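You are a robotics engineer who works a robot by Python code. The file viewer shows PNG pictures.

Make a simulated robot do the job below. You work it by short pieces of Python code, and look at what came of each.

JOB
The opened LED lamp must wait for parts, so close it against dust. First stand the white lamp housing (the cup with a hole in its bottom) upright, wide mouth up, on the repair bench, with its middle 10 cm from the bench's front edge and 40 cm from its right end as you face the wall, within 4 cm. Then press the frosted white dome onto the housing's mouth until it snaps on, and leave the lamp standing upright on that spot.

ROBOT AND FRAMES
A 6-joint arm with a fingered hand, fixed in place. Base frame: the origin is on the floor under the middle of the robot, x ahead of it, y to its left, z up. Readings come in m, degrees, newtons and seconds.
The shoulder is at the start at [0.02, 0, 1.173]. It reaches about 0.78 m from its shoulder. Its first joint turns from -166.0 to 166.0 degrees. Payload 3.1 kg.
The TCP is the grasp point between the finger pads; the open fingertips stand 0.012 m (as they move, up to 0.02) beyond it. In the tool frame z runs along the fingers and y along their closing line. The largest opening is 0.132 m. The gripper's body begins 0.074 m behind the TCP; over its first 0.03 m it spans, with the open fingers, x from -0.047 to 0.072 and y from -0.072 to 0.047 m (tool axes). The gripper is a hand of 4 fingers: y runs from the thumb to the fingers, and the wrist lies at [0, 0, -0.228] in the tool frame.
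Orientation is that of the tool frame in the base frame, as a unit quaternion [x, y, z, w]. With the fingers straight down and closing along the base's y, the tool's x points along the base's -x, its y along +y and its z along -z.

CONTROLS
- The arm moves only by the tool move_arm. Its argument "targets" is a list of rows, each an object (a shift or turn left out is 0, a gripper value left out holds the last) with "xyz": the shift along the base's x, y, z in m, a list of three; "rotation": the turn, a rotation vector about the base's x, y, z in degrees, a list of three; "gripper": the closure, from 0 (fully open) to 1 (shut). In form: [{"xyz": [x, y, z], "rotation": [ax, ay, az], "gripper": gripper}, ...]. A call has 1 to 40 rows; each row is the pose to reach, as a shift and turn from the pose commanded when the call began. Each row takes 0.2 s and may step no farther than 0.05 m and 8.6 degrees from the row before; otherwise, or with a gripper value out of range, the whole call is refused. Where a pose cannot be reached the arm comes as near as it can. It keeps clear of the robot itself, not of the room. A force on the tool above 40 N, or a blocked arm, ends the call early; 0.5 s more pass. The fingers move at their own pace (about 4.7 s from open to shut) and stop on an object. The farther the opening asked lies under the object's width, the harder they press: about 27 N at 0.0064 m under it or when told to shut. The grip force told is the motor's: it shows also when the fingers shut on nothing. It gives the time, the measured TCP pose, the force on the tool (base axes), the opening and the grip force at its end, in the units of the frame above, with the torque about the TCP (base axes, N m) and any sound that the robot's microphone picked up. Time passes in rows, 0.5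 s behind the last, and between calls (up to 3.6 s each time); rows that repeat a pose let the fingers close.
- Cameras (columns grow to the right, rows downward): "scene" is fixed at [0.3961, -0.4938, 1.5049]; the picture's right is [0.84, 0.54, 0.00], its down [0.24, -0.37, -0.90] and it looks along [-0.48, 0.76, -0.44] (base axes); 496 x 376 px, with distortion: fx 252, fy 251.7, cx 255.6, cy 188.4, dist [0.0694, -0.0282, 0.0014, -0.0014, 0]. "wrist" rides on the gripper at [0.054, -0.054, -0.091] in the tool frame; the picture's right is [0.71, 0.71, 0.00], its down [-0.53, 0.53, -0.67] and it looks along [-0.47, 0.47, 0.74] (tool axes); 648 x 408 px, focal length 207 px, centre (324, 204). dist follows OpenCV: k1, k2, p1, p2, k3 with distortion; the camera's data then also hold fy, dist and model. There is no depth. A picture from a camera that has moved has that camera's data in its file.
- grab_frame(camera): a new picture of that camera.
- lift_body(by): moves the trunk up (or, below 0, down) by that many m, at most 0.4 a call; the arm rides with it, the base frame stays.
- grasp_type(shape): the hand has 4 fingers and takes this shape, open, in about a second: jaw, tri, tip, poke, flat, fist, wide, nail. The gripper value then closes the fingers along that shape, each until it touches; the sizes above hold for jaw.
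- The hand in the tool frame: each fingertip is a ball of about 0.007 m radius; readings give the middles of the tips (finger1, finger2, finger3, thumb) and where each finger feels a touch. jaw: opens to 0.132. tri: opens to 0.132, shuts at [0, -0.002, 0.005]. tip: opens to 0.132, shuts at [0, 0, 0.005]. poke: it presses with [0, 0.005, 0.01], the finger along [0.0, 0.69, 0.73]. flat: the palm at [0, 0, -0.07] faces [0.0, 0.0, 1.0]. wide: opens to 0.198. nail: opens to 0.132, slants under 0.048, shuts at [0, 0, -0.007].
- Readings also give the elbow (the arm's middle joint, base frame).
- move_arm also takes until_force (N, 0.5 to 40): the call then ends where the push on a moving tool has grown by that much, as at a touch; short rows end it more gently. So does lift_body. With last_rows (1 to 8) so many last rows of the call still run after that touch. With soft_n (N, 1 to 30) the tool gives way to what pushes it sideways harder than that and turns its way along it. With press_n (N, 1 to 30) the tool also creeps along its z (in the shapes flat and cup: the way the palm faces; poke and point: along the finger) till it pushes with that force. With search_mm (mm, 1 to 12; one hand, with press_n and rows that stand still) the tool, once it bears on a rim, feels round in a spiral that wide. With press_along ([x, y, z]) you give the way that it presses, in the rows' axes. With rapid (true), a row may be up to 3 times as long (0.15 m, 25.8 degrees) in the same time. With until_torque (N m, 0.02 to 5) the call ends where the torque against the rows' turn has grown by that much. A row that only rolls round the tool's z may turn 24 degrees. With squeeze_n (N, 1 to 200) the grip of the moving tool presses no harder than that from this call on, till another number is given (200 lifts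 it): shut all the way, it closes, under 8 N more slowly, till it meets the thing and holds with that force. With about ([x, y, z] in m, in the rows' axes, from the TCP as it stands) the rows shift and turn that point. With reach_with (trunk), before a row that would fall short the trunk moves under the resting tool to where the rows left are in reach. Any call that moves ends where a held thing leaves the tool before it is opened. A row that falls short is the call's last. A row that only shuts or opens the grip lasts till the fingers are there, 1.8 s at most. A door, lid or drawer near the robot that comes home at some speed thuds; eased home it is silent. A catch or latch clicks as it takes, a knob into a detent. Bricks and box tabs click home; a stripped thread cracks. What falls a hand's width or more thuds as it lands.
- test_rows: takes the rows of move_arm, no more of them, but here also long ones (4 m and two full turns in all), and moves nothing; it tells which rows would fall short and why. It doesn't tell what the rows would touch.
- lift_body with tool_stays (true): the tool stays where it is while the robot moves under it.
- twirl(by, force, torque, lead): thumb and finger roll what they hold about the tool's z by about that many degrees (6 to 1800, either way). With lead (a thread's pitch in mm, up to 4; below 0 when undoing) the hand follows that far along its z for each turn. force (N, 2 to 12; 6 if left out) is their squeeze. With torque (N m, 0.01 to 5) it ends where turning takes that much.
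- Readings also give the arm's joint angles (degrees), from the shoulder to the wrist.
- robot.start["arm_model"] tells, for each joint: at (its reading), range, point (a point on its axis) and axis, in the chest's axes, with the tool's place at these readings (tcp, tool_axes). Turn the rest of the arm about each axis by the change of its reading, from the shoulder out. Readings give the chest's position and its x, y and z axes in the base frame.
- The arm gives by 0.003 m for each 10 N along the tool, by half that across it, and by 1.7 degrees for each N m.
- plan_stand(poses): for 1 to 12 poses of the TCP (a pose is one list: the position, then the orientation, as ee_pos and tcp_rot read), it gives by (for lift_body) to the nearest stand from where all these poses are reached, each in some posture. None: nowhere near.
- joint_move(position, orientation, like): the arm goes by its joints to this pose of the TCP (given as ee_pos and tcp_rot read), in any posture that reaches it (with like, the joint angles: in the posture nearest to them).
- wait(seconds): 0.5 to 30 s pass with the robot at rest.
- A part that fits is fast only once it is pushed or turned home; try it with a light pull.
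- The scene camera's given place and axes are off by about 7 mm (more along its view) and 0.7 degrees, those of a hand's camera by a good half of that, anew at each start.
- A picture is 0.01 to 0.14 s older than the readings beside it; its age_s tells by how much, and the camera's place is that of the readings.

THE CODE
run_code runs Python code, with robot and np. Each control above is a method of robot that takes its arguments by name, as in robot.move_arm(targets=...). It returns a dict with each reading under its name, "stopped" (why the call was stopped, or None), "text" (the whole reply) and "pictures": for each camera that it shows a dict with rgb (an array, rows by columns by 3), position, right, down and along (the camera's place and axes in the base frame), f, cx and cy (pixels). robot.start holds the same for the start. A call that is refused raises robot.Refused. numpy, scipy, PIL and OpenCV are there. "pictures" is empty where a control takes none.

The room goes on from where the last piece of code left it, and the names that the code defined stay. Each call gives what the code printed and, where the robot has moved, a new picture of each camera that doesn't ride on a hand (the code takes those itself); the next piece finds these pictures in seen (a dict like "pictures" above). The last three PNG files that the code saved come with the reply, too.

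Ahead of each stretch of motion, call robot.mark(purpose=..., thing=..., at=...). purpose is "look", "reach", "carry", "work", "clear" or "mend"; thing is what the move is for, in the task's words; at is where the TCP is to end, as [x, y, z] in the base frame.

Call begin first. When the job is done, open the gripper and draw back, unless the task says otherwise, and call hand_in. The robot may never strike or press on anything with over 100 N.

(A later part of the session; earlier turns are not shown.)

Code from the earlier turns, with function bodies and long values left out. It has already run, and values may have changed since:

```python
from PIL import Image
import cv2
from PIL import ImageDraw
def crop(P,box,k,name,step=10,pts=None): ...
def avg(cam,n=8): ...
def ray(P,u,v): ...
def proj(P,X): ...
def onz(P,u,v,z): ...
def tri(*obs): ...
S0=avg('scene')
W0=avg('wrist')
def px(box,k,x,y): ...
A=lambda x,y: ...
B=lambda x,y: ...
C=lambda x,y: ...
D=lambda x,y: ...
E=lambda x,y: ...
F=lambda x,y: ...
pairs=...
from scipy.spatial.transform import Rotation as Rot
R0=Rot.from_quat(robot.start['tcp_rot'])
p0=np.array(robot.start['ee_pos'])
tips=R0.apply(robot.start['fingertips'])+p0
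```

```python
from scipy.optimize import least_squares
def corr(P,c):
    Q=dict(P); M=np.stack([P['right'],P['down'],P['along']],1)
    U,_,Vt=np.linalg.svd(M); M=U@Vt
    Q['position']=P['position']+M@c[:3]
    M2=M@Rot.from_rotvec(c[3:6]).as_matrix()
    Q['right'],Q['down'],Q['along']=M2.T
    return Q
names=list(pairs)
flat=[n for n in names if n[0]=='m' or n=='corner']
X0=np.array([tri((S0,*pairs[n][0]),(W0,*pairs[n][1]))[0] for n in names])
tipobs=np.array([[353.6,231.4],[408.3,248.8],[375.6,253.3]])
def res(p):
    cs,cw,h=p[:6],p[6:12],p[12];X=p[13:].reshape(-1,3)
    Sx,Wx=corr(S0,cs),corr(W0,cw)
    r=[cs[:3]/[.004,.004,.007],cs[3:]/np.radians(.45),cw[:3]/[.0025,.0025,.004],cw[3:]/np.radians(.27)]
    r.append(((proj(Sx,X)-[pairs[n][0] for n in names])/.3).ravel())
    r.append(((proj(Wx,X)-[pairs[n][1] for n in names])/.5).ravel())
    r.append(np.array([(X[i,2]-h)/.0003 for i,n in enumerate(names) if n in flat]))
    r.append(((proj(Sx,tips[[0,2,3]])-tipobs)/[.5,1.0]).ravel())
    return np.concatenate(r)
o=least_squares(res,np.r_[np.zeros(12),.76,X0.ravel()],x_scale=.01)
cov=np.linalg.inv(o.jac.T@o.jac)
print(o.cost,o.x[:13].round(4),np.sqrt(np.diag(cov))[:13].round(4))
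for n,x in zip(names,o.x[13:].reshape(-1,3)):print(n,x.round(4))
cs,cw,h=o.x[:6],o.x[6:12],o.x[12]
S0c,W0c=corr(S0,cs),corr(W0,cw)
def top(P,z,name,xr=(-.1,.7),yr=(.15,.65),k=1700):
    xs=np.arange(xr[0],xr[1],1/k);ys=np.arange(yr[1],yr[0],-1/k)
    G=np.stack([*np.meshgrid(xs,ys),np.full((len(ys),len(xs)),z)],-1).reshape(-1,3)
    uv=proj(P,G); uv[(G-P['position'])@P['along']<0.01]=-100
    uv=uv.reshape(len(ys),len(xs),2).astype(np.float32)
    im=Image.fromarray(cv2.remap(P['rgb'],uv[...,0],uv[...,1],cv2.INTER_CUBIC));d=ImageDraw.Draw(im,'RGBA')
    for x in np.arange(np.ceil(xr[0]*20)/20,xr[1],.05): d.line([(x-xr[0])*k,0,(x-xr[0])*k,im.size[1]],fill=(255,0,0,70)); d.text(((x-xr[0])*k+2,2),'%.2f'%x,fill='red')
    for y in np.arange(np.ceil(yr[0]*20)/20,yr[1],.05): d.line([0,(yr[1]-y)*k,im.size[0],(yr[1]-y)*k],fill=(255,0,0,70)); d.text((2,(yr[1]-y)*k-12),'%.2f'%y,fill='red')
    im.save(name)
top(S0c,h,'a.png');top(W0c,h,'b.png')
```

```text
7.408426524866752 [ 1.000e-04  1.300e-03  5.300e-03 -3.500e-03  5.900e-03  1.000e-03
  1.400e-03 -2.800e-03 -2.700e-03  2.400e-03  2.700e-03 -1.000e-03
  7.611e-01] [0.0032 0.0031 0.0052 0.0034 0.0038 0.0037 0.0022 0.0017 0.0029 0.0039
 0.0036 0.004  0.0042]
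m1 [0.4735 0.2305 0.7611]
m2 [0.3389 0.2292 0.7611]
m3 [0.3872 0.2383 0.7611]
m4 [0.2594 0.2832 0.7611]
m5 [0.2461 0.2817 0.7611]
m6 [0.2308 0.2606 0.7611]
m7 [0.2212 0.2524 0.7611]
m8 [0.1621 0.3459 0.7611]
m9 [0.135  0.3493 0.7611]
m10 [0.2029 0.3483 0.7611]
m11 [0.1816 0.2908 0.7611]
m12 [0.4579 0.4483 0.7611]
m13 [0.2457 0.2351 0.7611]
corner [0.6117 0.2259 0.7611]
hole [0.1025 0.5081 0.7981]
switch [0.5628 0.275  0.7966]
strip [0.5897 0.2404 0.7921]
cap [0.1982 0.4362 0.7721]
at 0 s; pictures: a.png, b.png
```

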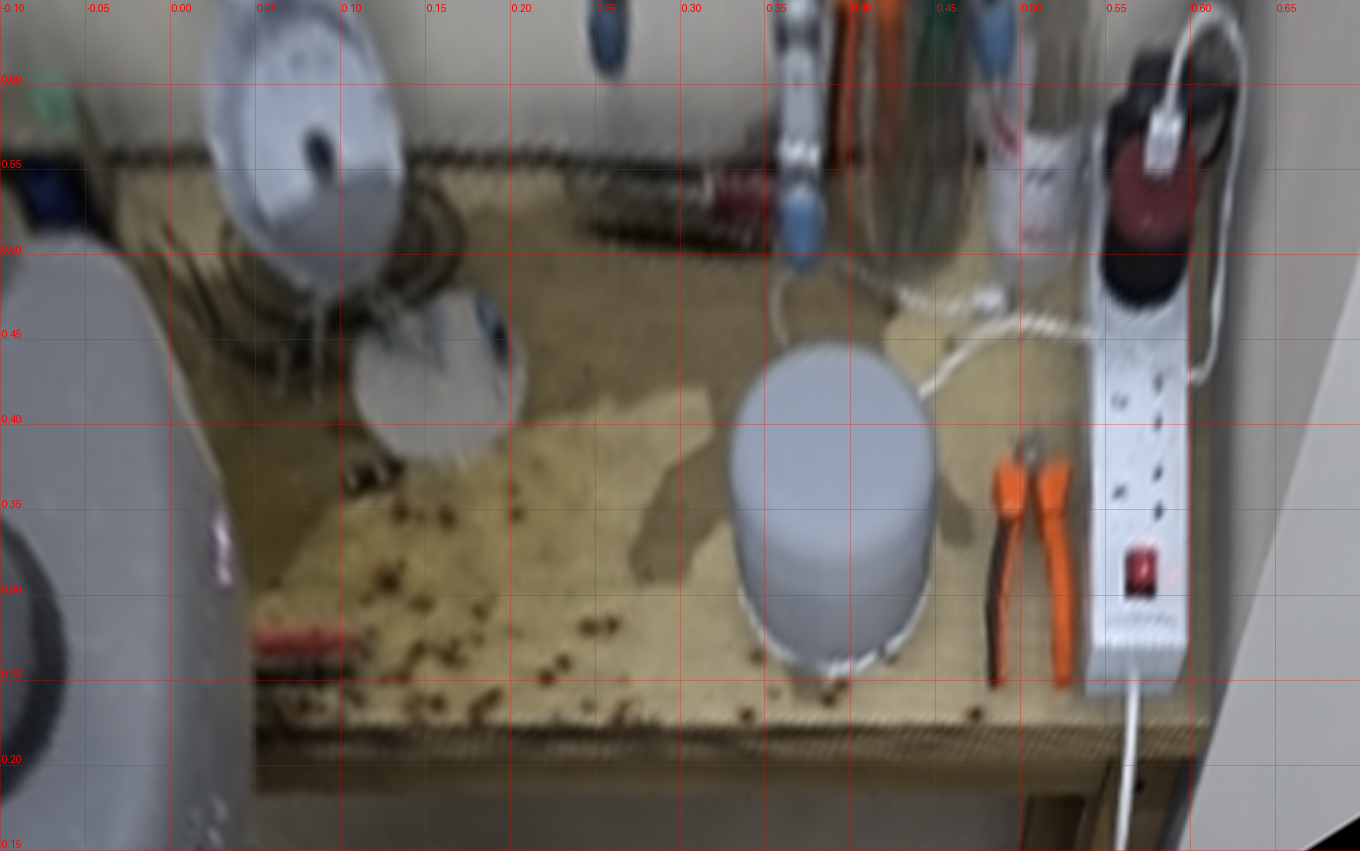

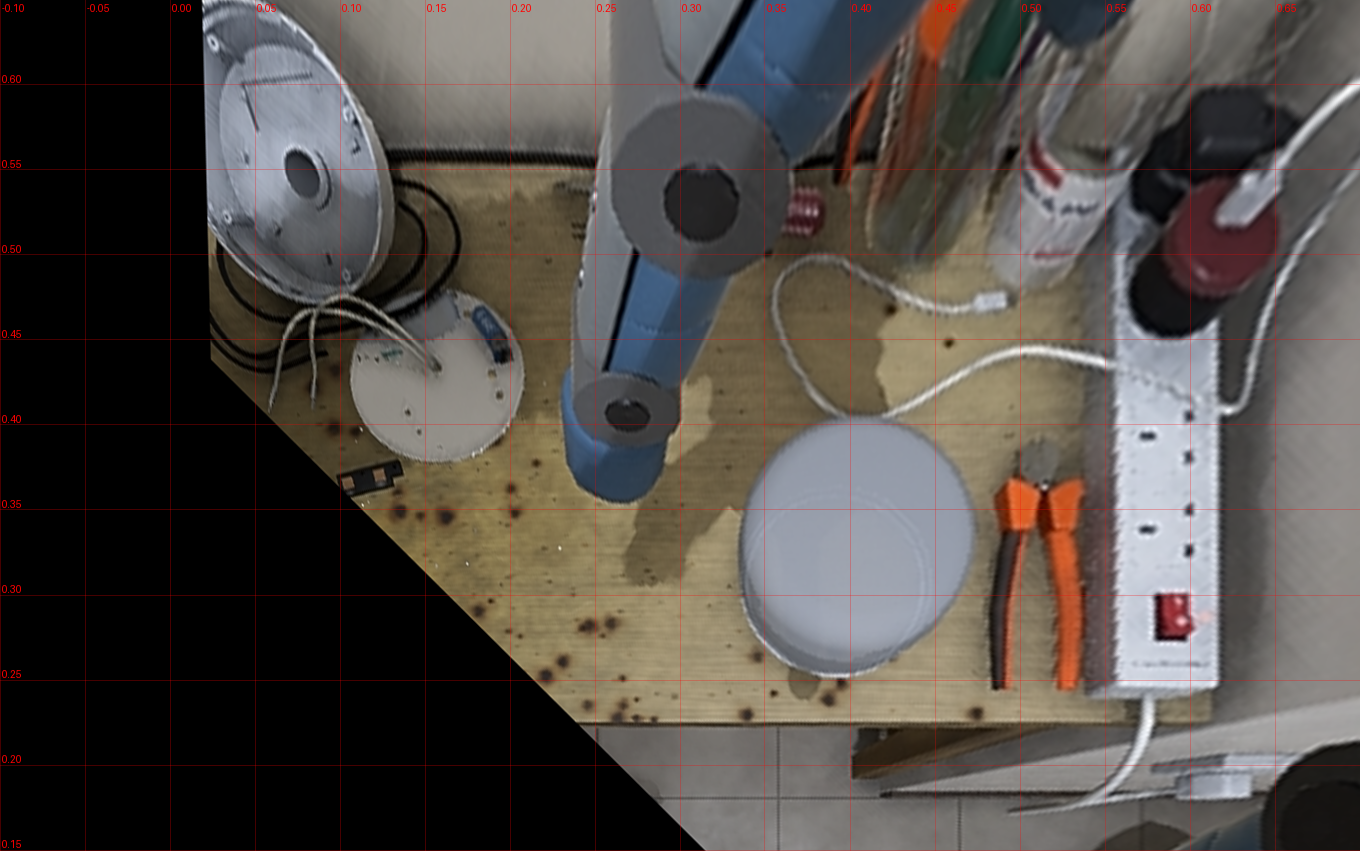

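```python
def axis(a,b): return np.array([np.sin(a)*np.sin(b),-np.sin(a)*np.cos(b),np.cos(a)])
def circ(c,n,r,N=360):
    n=n/np.linalg.norm(n);e1=np.array([1,0,0.])-n*n[0];e1/=np.linalg.norm(e1);e2=np.cross(n,e1);t=np.linspace(0,2*np.pi,N,endpoint=False)
    return np.array(c)+r*(np.outer(np.cos(t),e1)+np.outer(np.sin(t),e2))
def cdist(P,X,pts):
    uv=proj(P,X);a=uv;b=np.roll(uv,-1,0);ab=b-a;out=[]
    for p in pts:
        t=np.clip(((p-a)*ab).sum(1)/(ab**2).sum(1),0,1);d=p-a-ab*t[:,None];i=np.argmin((d**2).sum(1))
        out.append((ab[i,0]*d[i,1]-ab[i,1]*d[i,0])/np.linalg.norm(ab[i]))
    return np.array(out)
rw=np.array([E(*p) for p in [(1100,358),(1200,366),(950,385),(820,437),(700,548),(650,620),(624,710),(636,800),(690,878),(760,922),(850,947),(950,950),(1060,928),(1160,887),(1240,838)]])
rs=np.array([F(*p) for p in [(490,238),(400,266),(330,325),(293,410),(310,490),(380,565),(480,595),(570,575),(640,505),(660,410),(640,325),(580,263)]])
f=lambda p:np.r_[cdist(W0c,circ(p[:3],axis(*p[3:5]),p[5]),rw),cdist(S0c,circ(p[:3],axis(*p[3:5]),p[5]),rs)]
o2=least_squares(f,[.1,.48,.82,.9,0,.055],x_scale=[.01,.01,.01,.1,.1,.01]);print(o2.x,np.degrees(o2.x[3:5]),o2.fun.round(1))
hc,hn,hr=o2.x[:3],axis(*o2.x[3:5]),o2.x[5]
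# inner floor
fw=np.array([E(*p) for p in [(1100,503),(1160,555),(1190,640),(1170,725),(1100,815),(1000,880),(900,912)]])
f=lambda p:cdist(W0c,circ(hc-hn*p[0],hn,p[1]),fw)
o3=least_squares(f,[.03,.04],x_scale=.01);print(o3.x,o3.fun.round(1))
hw=np.array([E(*p) for p in [(915,651),(955,685),(925,730),(875,745),(833,712),(860,668)]])
o4=least_squares(lambda p:cdist(W0c,circ(hc-hn*p[0],hn,p[1]),hw),[.03,.008],x_scale=.01);print(o4.x,o4.fun.round(1))
cc=[circ(hc,hn,hr,90),circ(hc-hn*o3.x[0],hn,o3.x[1],60),circ(hc-hn*o4.x[0],hn,o4.x[1],30)]
crop(W0,(470,0,648,150),7,'b.png',10,[(proj(W0c,c),col) for c,col in zip(cc,['red','lime','yellow'])])
crop(S0,(285,200,355,265),16,'a.png',5,[(proj(S0c,c),col) for c,col in zip(cc,['red','lime','yellow'])])
for c in cc: print(c.min(0),c.max(0))
```

```text
[ 0.09947065  0.49724426  0.81308162  0.65847597 -0.2340051   0.05377009] [ 37.72789399 -13.40750436] [-0.1  0.1 -0.4  0.5 -0.5 -0.1 -0.1 -0.1 -0.1 -0.   0.1  0.1 -0.1 -0.2
 -0.1  0.5  0.1  0.   0.2 -0.   0.1  0.8  1.2  0.9  0.1  0.1  0.3]
[0.0213465 0.0438378] [-0.4 -0.3  0.3  0.3  0.2  0.  -0.1]
[0.01944715 0.00912119] [-0.   0.1 -0.1  0.1  0.1 -0.2]
[0.04624457 0.45403726 0.78018134] [0.15269674 0.54045125 0.84598189]
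[0.05910516 0.47472454 0.76938038] [0.14589374 0.54517634 0.82301585]
[0.09320105 0.50149054 0.79213759] [0.11125886 0.51614921 0.80326315]
at 0 s; pictures: b.png, a.png
```

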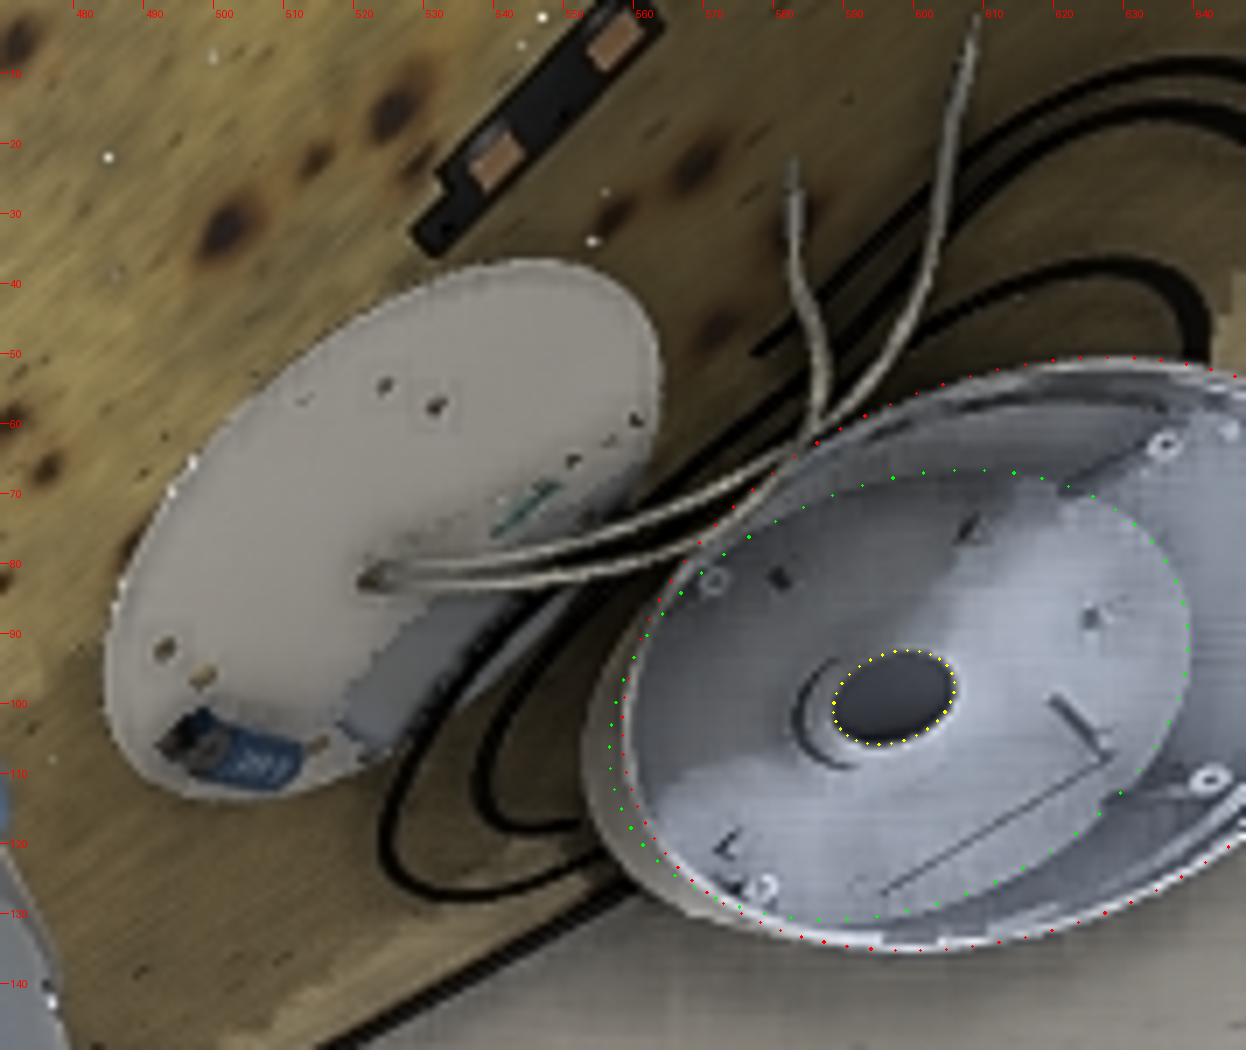

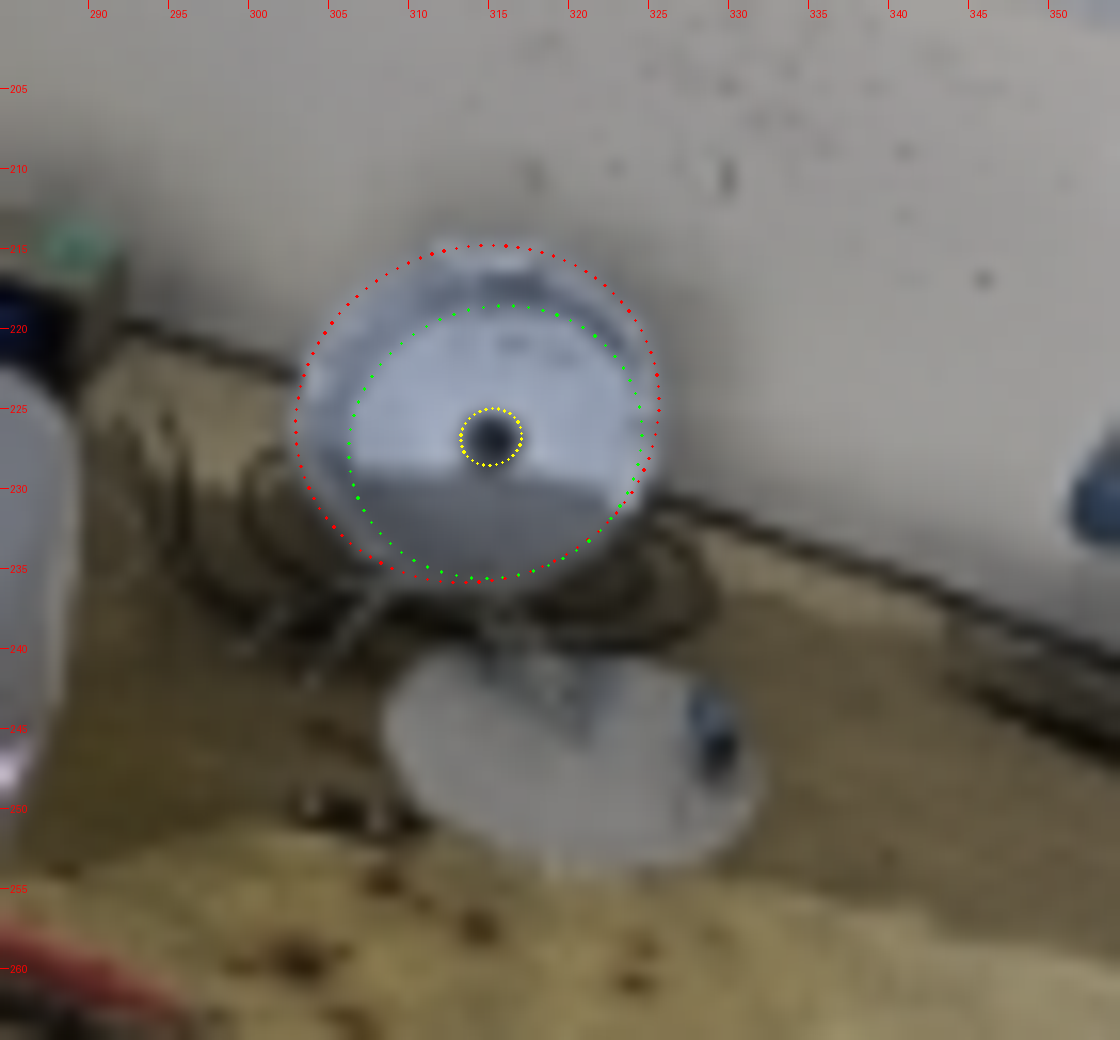

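```python
ow=np.array([E(*p) for p in [(583,735),(589,800),(618,860),(660,897),(598,675),(630,628),(710,917)]])
o5=least_squares(lambda p:cdist(W0c,circ(hc-hn*p[0],hn,p[1]),ow),[.03,.045],x_scale=.01);print('outer',o5.x,o5.fun.round(1))
# finger joints
for uv in [(443.5,120),(449,177),(440,320)]:
    d=R0.inv().apply(ray(W0c,*uv));c=R0.inv().apply(W0c['position']-p0)
    print([ (c+d*(y-c[1])/d[1]).round(4) for y in (-.008,-.011)])
G=lambda x,y:px((340,170),11,x,y)
for xy in [(155,681),(178,645),(232,577),(345,500),(757,872),(752,823),(734,724),(675,590)]:
    d=R0.inv().apply(ray(S0c,*G(*xy)));c=R0.inv().apply(S0c['position']-p0)
    print(xy,[ (c+d*(y-c[1])/d[1]).round(4) for y in (0,-.009)])
# dome
dw=np.array([D(*p) for p in [(760,158),(700,168),(640,196),(590,245),(560,300),(830,172),(880,208)]]);ds=np.array([A(*p) for p in [(110,370),(125,430),(175,492),(250,540),(340,558),(420,553),(465,522)]])
o6=least_squares(lambda p:np.r_[cdist(W0c,circ([p[0],p[1],p[3]],np.array([0,0,1.]),p[2]),dw),cdist(S0c,circ([p[0],p[1],p[3]],np.array([0,0,1.]),p[2]),ds),(p[3]-h)/.0003],[.39,.3,.055,h],x_scale=.01);print('dome base',o6.x,o6.fun.round(1))
dw2=np.array([D(*p) for p in [(538,440),(560,530),(630,608),(740,641),(850,620),(935,545),(984,420)]]);ds2=np.array([A(*p) for p in [(145,210),(200,155),(280,141),(380,162),(460,215),(515,290)]])
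o7=least_squares(lambda p:np.r_[cdist(W0c,circ([p[0],p[1],p[3]],np.array([0,0,1.]),p[2]),dw2),cdist(S0c,circ([p[0],p[1],p[3]],np.array([0,0,1.]),p[2]),ds2)],[.39,.3,.055,h+.05],x_scale=.01);print('dome top',o7.x,o7.fun.round(1))

cur={'p':p0.copy(),'R':R0,'g':0.0}
def rows_to(p,R,g=None,n=None,via=None,v=.035,w=6.5):
    p=np.array(p,float);dp=p-cur['p'];rv=(R*cur['R'].inv()).as_rotvec(degrees=True)
    L=np.linalg.norm(dp) if via is None else np.linalg.norm(np.diff(np.vstack([cur['p'],via,p]),axis=0),axis=1).sum()
    if n is None: n=int(max(2,np.ceil(1.5*L/v),np.ceil(1.5*np.linalg.norm(rv)/w)))
    rows=[]
    for i in range(1,n+1):
        t=i/n;s=t*t*(3-2*t)
        if via is None: x=dp*s
        else:
            Q=np.vstack([cur['p'],via,p])
            while len(Q)>1: Q=Q[:-1]*(1-s)+Q[1:]*s
            x=Q[0]-cur['p']
        r={'xyz':[float(a) for a in x],'rotation':[float(a) for a in rv*s]}
        if g is not None: r['gripper']=float(cur['g']+(g-cur['g'])*t)
        rows.append(r)
    return rows
def go(p,R,g=None,n=None,via=None,v=.035,w=6.5,**kw):
    global last
    last=robot.move_arm(targets=rows_to(p,R,g,n,via,v,w),**kw)
    if last['stopped']: cur['p']=np.array(last['ee_pos']);cur['R']=Rot.from_quat(last['tcp_rot'])
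    else: cur['p']=np.array(p,float);cur['R']=R
    if g is not None: cur['g']=g
    print(last['text']);return last
Rdown=Rot.from_quat([0,1,0,0])
def tilt(n):
    a=np.cross([0,0,1],n);s=np.linalg.norm(a)
    return Rot.from_rotvec(a/s*np.arctan2(s,n[2]))
Rg=tilt(hn)*Rot.from_euler('z',40,degrees=True)*Rdown
for a in range(4):
    t=np.array([np.cos(a*np.pi/2)*.07,np.sin(a*np.pi/2)*.07,.005]);print(hc-hn*.003+Rg.apply(t))
print(robot.test_rows(targets=rows_to(hc+hn*.07,Rg))['text'])
print(robot.test_rows(targets=rows_to(hc-hn*.005,Rg))['text'])
print(robot.test_rows(targets=rows_to([.212,.325,.78],Rot.from_euler('z',40,degrees=True)*Rdown))['text'])
```

```text
outer [0.02647931 0.04572757] [ 0.  -0.3  0.1  0.2  0.4 -0.1 -0.2]
[array([ 0.0681, -0.008 , -0.0176]), array([ 0.0674, -0.011 , -0.0222])]
[array([ 0.0587, -0.008 , -0.0426]), array([ 0.0586, -0.011 , -0.0456])]
[array([ 0.0421, -0.008 , -0.0754]), array([ 0.0431, -0.011 , -0.0763])]
(155, 681) [array([0.0732, 0.    , 0.0045]), array([ 0.0721, -0.009 , -0.0014])]
(178, 645) [array([ 0.0693,  0.    , -0.0093]), array([ 0.0683, -0.009 , -0.0151])]
(232, 577) [array([ 0.0597,  0.    , -0.0357]), array([ 0.0588, -0.009 , -0.0411])]
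(345, 500) [array([ 0.0373,  0.    , -0.0684]), array([ 0.0366, -0.009 , -0.0734])]
(757, 872) [array([-0.0732,  0.    ,  0.0047]), array([-0.0725, -0.009 , -0.0013])]
(752, 823) [array([-0.069 ,  0.    , -0.0091]), array([-0.0683, -0.009 , -0.0149])]
(734, 724) [array([-0.059 ,  0.    , -0.0358]), array([-0.0584, -0.009 , -0.0412])]
(675, 590) [array([-0.0388,  0.    , -0.0686]), array([-0.0385, -0.009 , -0.0736])]
dome base [0.38984501 0.30682555 0.05484324 0.76110977] [-0.2 -0.4 -0.1 -0.   0.3  0.1 -0.1  0.3  0.4  0.5  0.6 -0.2 -0.2 -0.1
 -0. ]
dome top [0.38873891 0.30268792 0.05490642 0.83270163] [ 0.7 -0.5 -0.6 -0.   0.8 -0.2 -0.  -0.2 -0.6  0.   0.5  0.2 -0.2]
[0.0497073  0.46844128 0.7723631 ]
[0.05358766 0.54714269 0.83228831]
[0.1515042  0.53557099 0.84114532]
[0.14762384 0.45686958 0.78122011]
would fall short: row 11, 12, 13, 14, 15, 16, 17, 18 (row 11: the arm can't take that pose from this posture; short by 0.03 m and 4.0 degrees; another posture of the arm reaches the last pose; with reach_with the robot looks for a place from which the rows are in reach)
fingertips at the last pose, as now bent (base frame): [[0.037, 0.423, 0.831], [0.041, 0.504, 0.892], [0.142, 0.492, 0.901], [0.139, 0.411, 0.839]]
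would fall short: row 12, 13, 14, 15, 16, 17, 18, 19, 20 (row 12: the arm can't take that pose from this posture; short by 0.029 m and 4.0 degrees; another posture of the arm reaches the last pose; with reach_with the robot looks for a place from which the rows are in reach)
fingertips at the last pose, as now bent (base frame): [[0.048, 0.468, 0.771], [0.052, 0.549, 0.833], [0.153, 0.537, 0.842], [0.149, 0.455, 0.78]]
every row is in reach
fingertips at the last pose, as now bent (base frame): [[0.156, 0.278, 0.776], [0.165, 0.379, 0.777], [0.267, 0.371, 0.777], [0.258, 0.268, 0.776]]
at 0 s; pictures: scene
```

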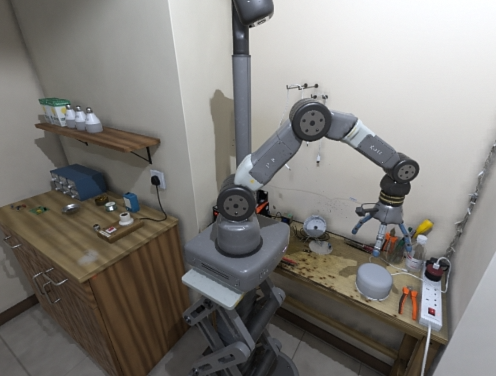

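```python
am=robot.start['arm_model']
def fk(q,chest):
    M=np.eye(3);t=np.zeros(3)
    for i in range(7):
        a=np.array(am['axis'][i])
        if not a.any(): continue
        Ri=Rot.from_rotvec(a/np.linalg.norm(a)*np.radians(q[i]-am['at'][i])).as_matrix();pt=np.array(am['point'][i])
        t=t+M@(pt-Ri@pt);M=M@Ri
    Cx=np.array(robot.start['chest axes']).T
    return chest+Cx@(M@am['tcp']+t),Rot.from_matrix(Cx@M@np.array(am['tool_axes']).T)
def ik(p,R,chest,q0):
    def f(q):
        a,b=fk(q,chest);return np.r_[(a-p)*100,(b*R.inv()).as_rotvec()*30,(q-q0)*1e-4]
    o=least_squares(f,q0);return o.x,o.cost
ch=np.array(robot.start['chest position'])
for dz in (0,-.05,-.1,-.15,-.2):
    q=np.array(am['at'])
    for r in rows_to(hc+hn*.07,Rg):
        q,c=ik(p0+r['xyz'],Rot.from_rotvec(r['rotation'],degrees=True)*R0,ch+[0,0,dz],q)
    print(dz,q.round(0),round(c,4));q,c=ik(hc-hn*.005,Rg,ch+[0,0,dz],q);print('   ',q.round(0),round(c,4))
    q,c=ik(np.array([.212,.325,.78]),Rot.from_euler('z',40,degrees=True)*Rdown,ch+[0,0,dz],np.array(am['at']));print('   ',q.round(0),round(c,4))
poses=[list(map(float,np.r_[p,R.as_quat()])) for p,R in [(hc+hn*.07,Rg),(hc-hn*.005,Rg),([.212,.325,.78],Rot.from_euler('z',40,degrees=True)*Rdown),([.39,.307,.81],Rdown)]]
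print(robot.plan_stand(poses=poses)['text'])
crop(S0,(170,180,330,376),6,'a.png',10)
for z in (1.0,.97,.94): print(z,[onz(S0c,u/3,v/3,z).round(3) for u,v in [(555,735),(735,838),(868,680),(546,832),(690,922)]])
```

```text
0 [ -83.   54.   -0.  116.  189.   27. -236.] 0.0
    [ -82.   68.   -0.   97.  189.   23. -237.] 0.0
    [-59.  66.  -0.  97.  -0.  18. -71.] 0.0
-0.05 [-83.  44.  -0. 120.  11. -21. -59.] 0.0
    [-82.  59.  -0. 103.  11. -20. -59.] 0.0
    [-59.  56.   0. 102.  -0.  22. -71.] 0.0
-0.1 [-83.  34.   0. 122.  17. -14. -65.] 0.0
    [-82.  50.   0. 107.  14. -15. -63.] 0.0
    [-59.  48.   0. 105.  -0.  27. -71.] 0.0
-0.15 [ -83.   25.   -0.  122. -137.    6.   89.] 0.0
    [ -82.   41.   -0.  109. -156.    9.  107.] 0.0
    [-59.  39.   0. 107.   0.  34. -71.] 0.0
-0.2 [-83.  18.   0. 120. -38.   7. -10.] 0.0
    [-82.  33.   0. 110. -95.   4.  46.] 0.0
    [-59.  32.  -0. 106.   0.  42. -71.] 0.0
by: -0.1
1.0 [array([-0.117, -0.082,  1.   ]), array([ 0.115, -0.097,  1.   ]), array([0.112, 0.175, 1.   ]), array([-0.027, -0.177,  1.   ]), array([ 0.133, -0.183,  1.   ])]
0.97 [array([-0.147, -0.058,  0.97 ]), array([ 0.099, -0.074,  0.97 ]), array([0.095, 0.215, 0.97 ]), array([-0.052, -0.159,  0.97 ]), array([ 0.117, -0.164,  0.97 ])]
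0.94 [array([-0.178, -0.033,  0.94 ]), array([ 0.082, -0.05 ,  0.94 ]), array([0.078, 0.254, 0.94 ]), array([-0.077, -0.14 ,  0.94 ]), array([ 0.101, -0.146,  0.94 ])]
at 0 s; pictures: scene, a.png
```

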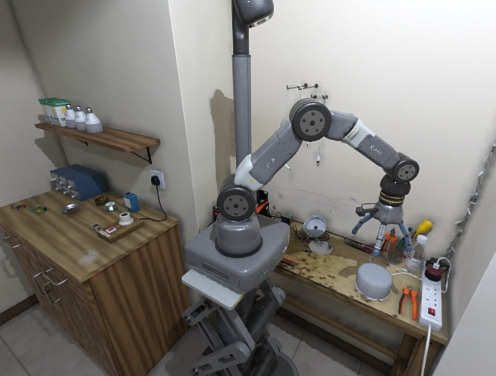

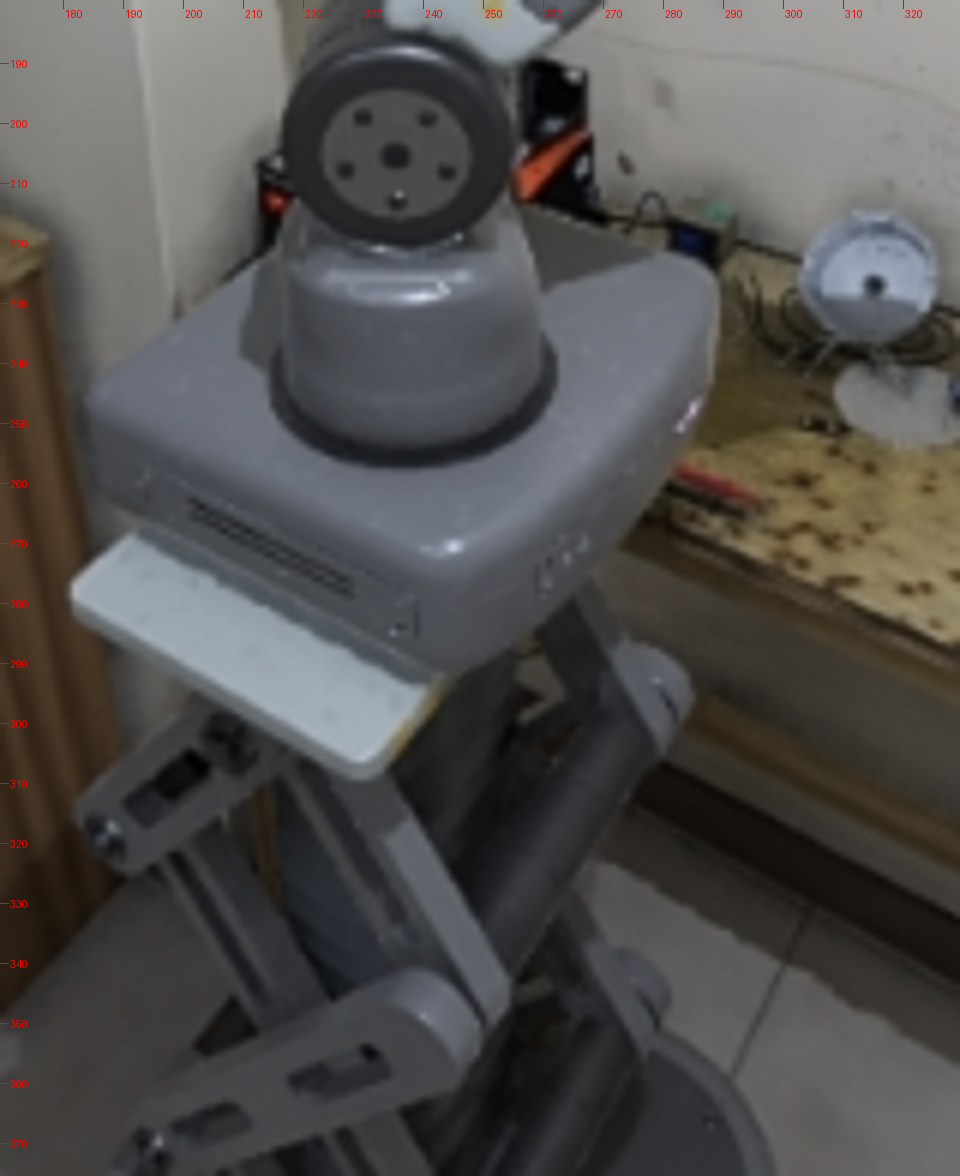

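```python
for dz in (-.25,-.28):
    q=np.array(am['at']);q,c=ik(p0,R0,ch+[0,0,dz],q);print(dz,q.round(0))
    for r in rows_to(hc+hn*.07,Rg):
        q,c=ik(p0+r['xyz'],Rot.from_rotvec(r['rotation'],degrees=True)*R0,ch+[0,0,dz],q)
    print('   ',q.round(0),round(c,4));q,c=ik(hc-hn*.005,Rg,ch+[0,0,dz],q);print('   ',q.round(0),round(c,4))
    for p in ([.212,.325,.78],[.212,.325,.92],[.39,.307,.82],[.39,.307,.92]):
        q,c=ik(np.array(p),Rot.from_euler('z',40,degrees=True)*Rdown,ch+[0,0,dz],np.array(am['at']));print('   ',p,q.round(0),round(c,4))
```

```text
-0.25 [-32.  36.  -0.  32.  -0. 113. -58.]
    [-83.  11.  -0. 116. -15.  16. -34.] 0.0
    [-82.  26.  -0. 108. -24.   9. -25.] 0.0
    [0.212, 0.325, 0.78] [-59.  26.   0. 104.   0.  50. -71.] 0.0
    [0.212, 0.325, 0.92] [-59.  16.   0.  87.   0.  77. -71.] 0.0
    [0.39, 0.307, 0.82] [-40.  44.  -0.  64.   0.  72. -90.] 0.0
    [0.39, 0.307, 0.92] [-40.  44.  -0.  43.   0.  94. -90.] 0.0
-0.28 [-32.  42.  -0.  14.  -0. 123. -58.]
    [-83. 106.  -0. -84.  -5. 121. -51.] 0.0
    [-82. 114.  -0. -78.  -4. 107. -50.] 0.0
    [0.212, 0.325, 0.78] [-59.  23.  -0. 102.   0.  56. -71.] 0.0
    [0.212, 0.325, 0.92] [-59.  16.   0.  81.   0.  83. -71.] 0.0
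    [0.39, 0.307, 0.82] [-40.  43.   0.  60.   0.  78. -90.] 0.0
    [0.39, 0.307, 0.92] [-40.  48.  -0.  27.   0. 104. -90.] 0.0
at 0 s; pictures: none, as the robot has not moved
```

```python
robot.mark(purpose='reach',thing='white lamp housing',at=[float(x) for x in (hc-hn*.005).round(3)])
Rz=lambda a:Rot.from_euler('z',a,degrees=True)
Rm=Rot.from_rotvec(tilt(hn).as_rotvec()*.3)*Rz(42)*Rdown
print(robot.test_rows(targets=rows_to([.16,.385,.96],Rm))['text'])
go([.16,.385,.96],Rm)
r=robot.lift_body(by=-.27,tool_stays=True);print(r['text'])
W1=avg('wrist');S1=avg('scene');st1=r
Image.fromarray(W1['rgb']).resize((1296,816),Image.LANCZOS).save('w.png')
```

```text
every row is in reach
fingertips at the last pose, as now bent (base frame): [[0.106, 0.338, 0.945], [0.111, 0.438, 0.965], [0.213, 0.432, 0.968], [0.209, 0.332, 0.948]]
time: 3.8
ee_pos: [0.16, 0.383, 0.9599]
tcp_rot: [-0.359, 0.928, 0.081, 0.057]
ft_force: [-0.6, -0.2, 0.0]
wrist_torque: [0.0, -0.04, -0.01]
opening: 0.1319
finger_force: 0.1
shape: jaw
fingertips: [[0.0724, 0.0008, 0.0048], [-0.0006, 0.0729, 0.0054], [-0.072, 0.0002, 0.0047], [-0.0009, -0.0727, 0.0056]]
joint angles: [-69.1, 33.0, 0.0, 111.4, 3.4, 24.3, -66.1]
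elbow: [0.0851, 0.165, 1.3855]
joints allow a turn about the tool's z of: [240.0, -100.0]
trunk travel left (down, up): [-0.298, 0.088]
chest position: [0.0001, 0.0013, 1.1729]
chest axes: [[1.0, 0.0, -0.0004], [0.0, 1.0, -0.0016], [0.0004, 0.0016, 1.0]]
time: 8.4
ee_pos: [0.1601, 0.3833, 0.9604]
tcp_rot: [-0.359, 0.928, 0.081, 0.056]
ft_force: [-0.5, 0.4, 0.5]
wrist_torque: [0.02, 0.01, 0.05]
opening: 0.1319
finger_force: 0.0
shape: jaw
fingertips: [[0.0724, 0.0008, 0.0048], [-0.0006, 0.0729, 0.0054], [-0.072, 0.0002, 0.0047], [-0.0009, -0.0727, 0.0056]]
joint angles: [-69.1, 12.3, 0.0, 80.6, 1.4, 75.8, -63.3]
elbow: [0.0532, 0.0835, 1.1642]
trunk travel left (down, up): [-0.028, 0.358]
chest position: [0.0001, 0.0017, 0.9031]
chest axes: [[1.0, 0.0, -0.0004], [0.0, 1.0, -0.0015], [0.0004, 0.0015, 1.0]]
at 8 s; pictures: scene, w.png
```

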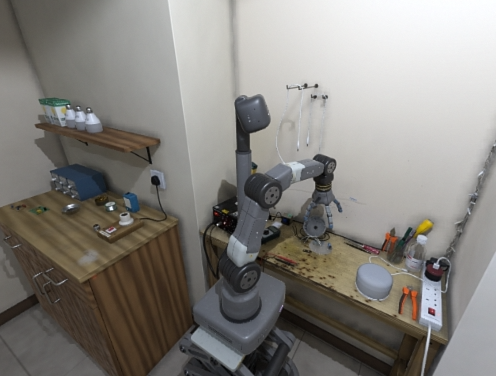

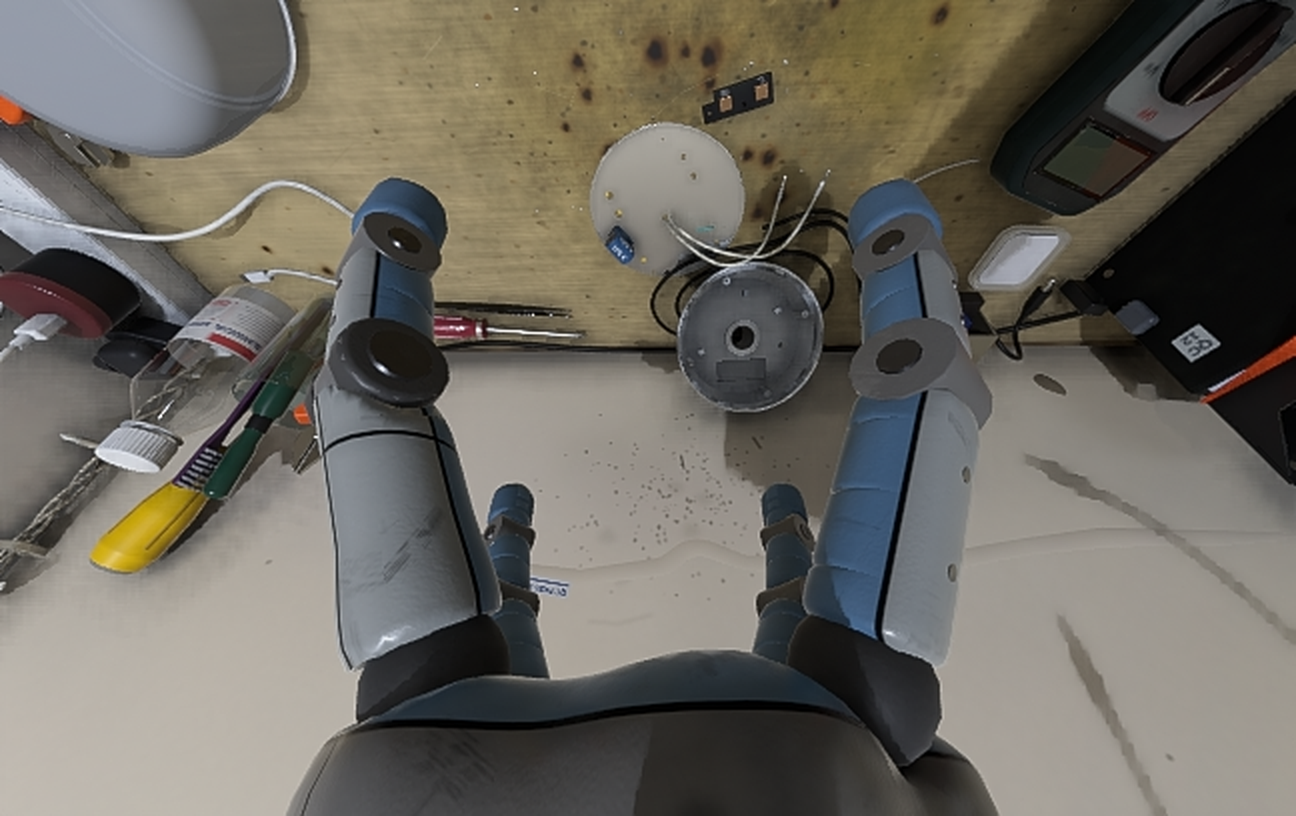

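```python
W1c=corr(W1,cw)
Xs=o.x[13:].reshape(-1,3)
crop(W1,(290,70,440,215),8,'a.png',10,[(proj(W1c,c),col) for c,col in zip(cc,['red','lime','yellow'])])
crop(W1,(110,0,410,140),5,'b.png',10,[(proj(W1c,Xs),'red')])
crop(S1,(280,170,370,270),11,'c.png',5,[(proj(S0c,Rot.from_quat(st1['tcp_rot']).apply(st1['fingertips'])+st1['ee_pos']),'red')])
for n,x in zip(names,proj(W1c,Xs)):print(n,x.round(1))
```

```text
m1 [-148.  -171.2]
m2 [  34.1 -199.1]
m3 [ -16.  -161.7]
m4 [201.6 -67.1]
m5 [216.6 -71.5]
m6 [ 223.8 -122.3]
m7 [ 232.2 -146.2]
m8 [325.2  26.4]
m9 [351.7  29.3]
m10 [286.2  31.5]
m11 [298.3 -59.3]
m12 [131.2 124.8]
m13 [ 182.6 -196.4]
corner [-332.6 -162.6]
hole [368.4 168.6]
switch [-206.   -52.5]
strip [-341.  -134.4]
cap [301.1 116.4]
at 8 s; pictures: a.png, b.png, c.png
```

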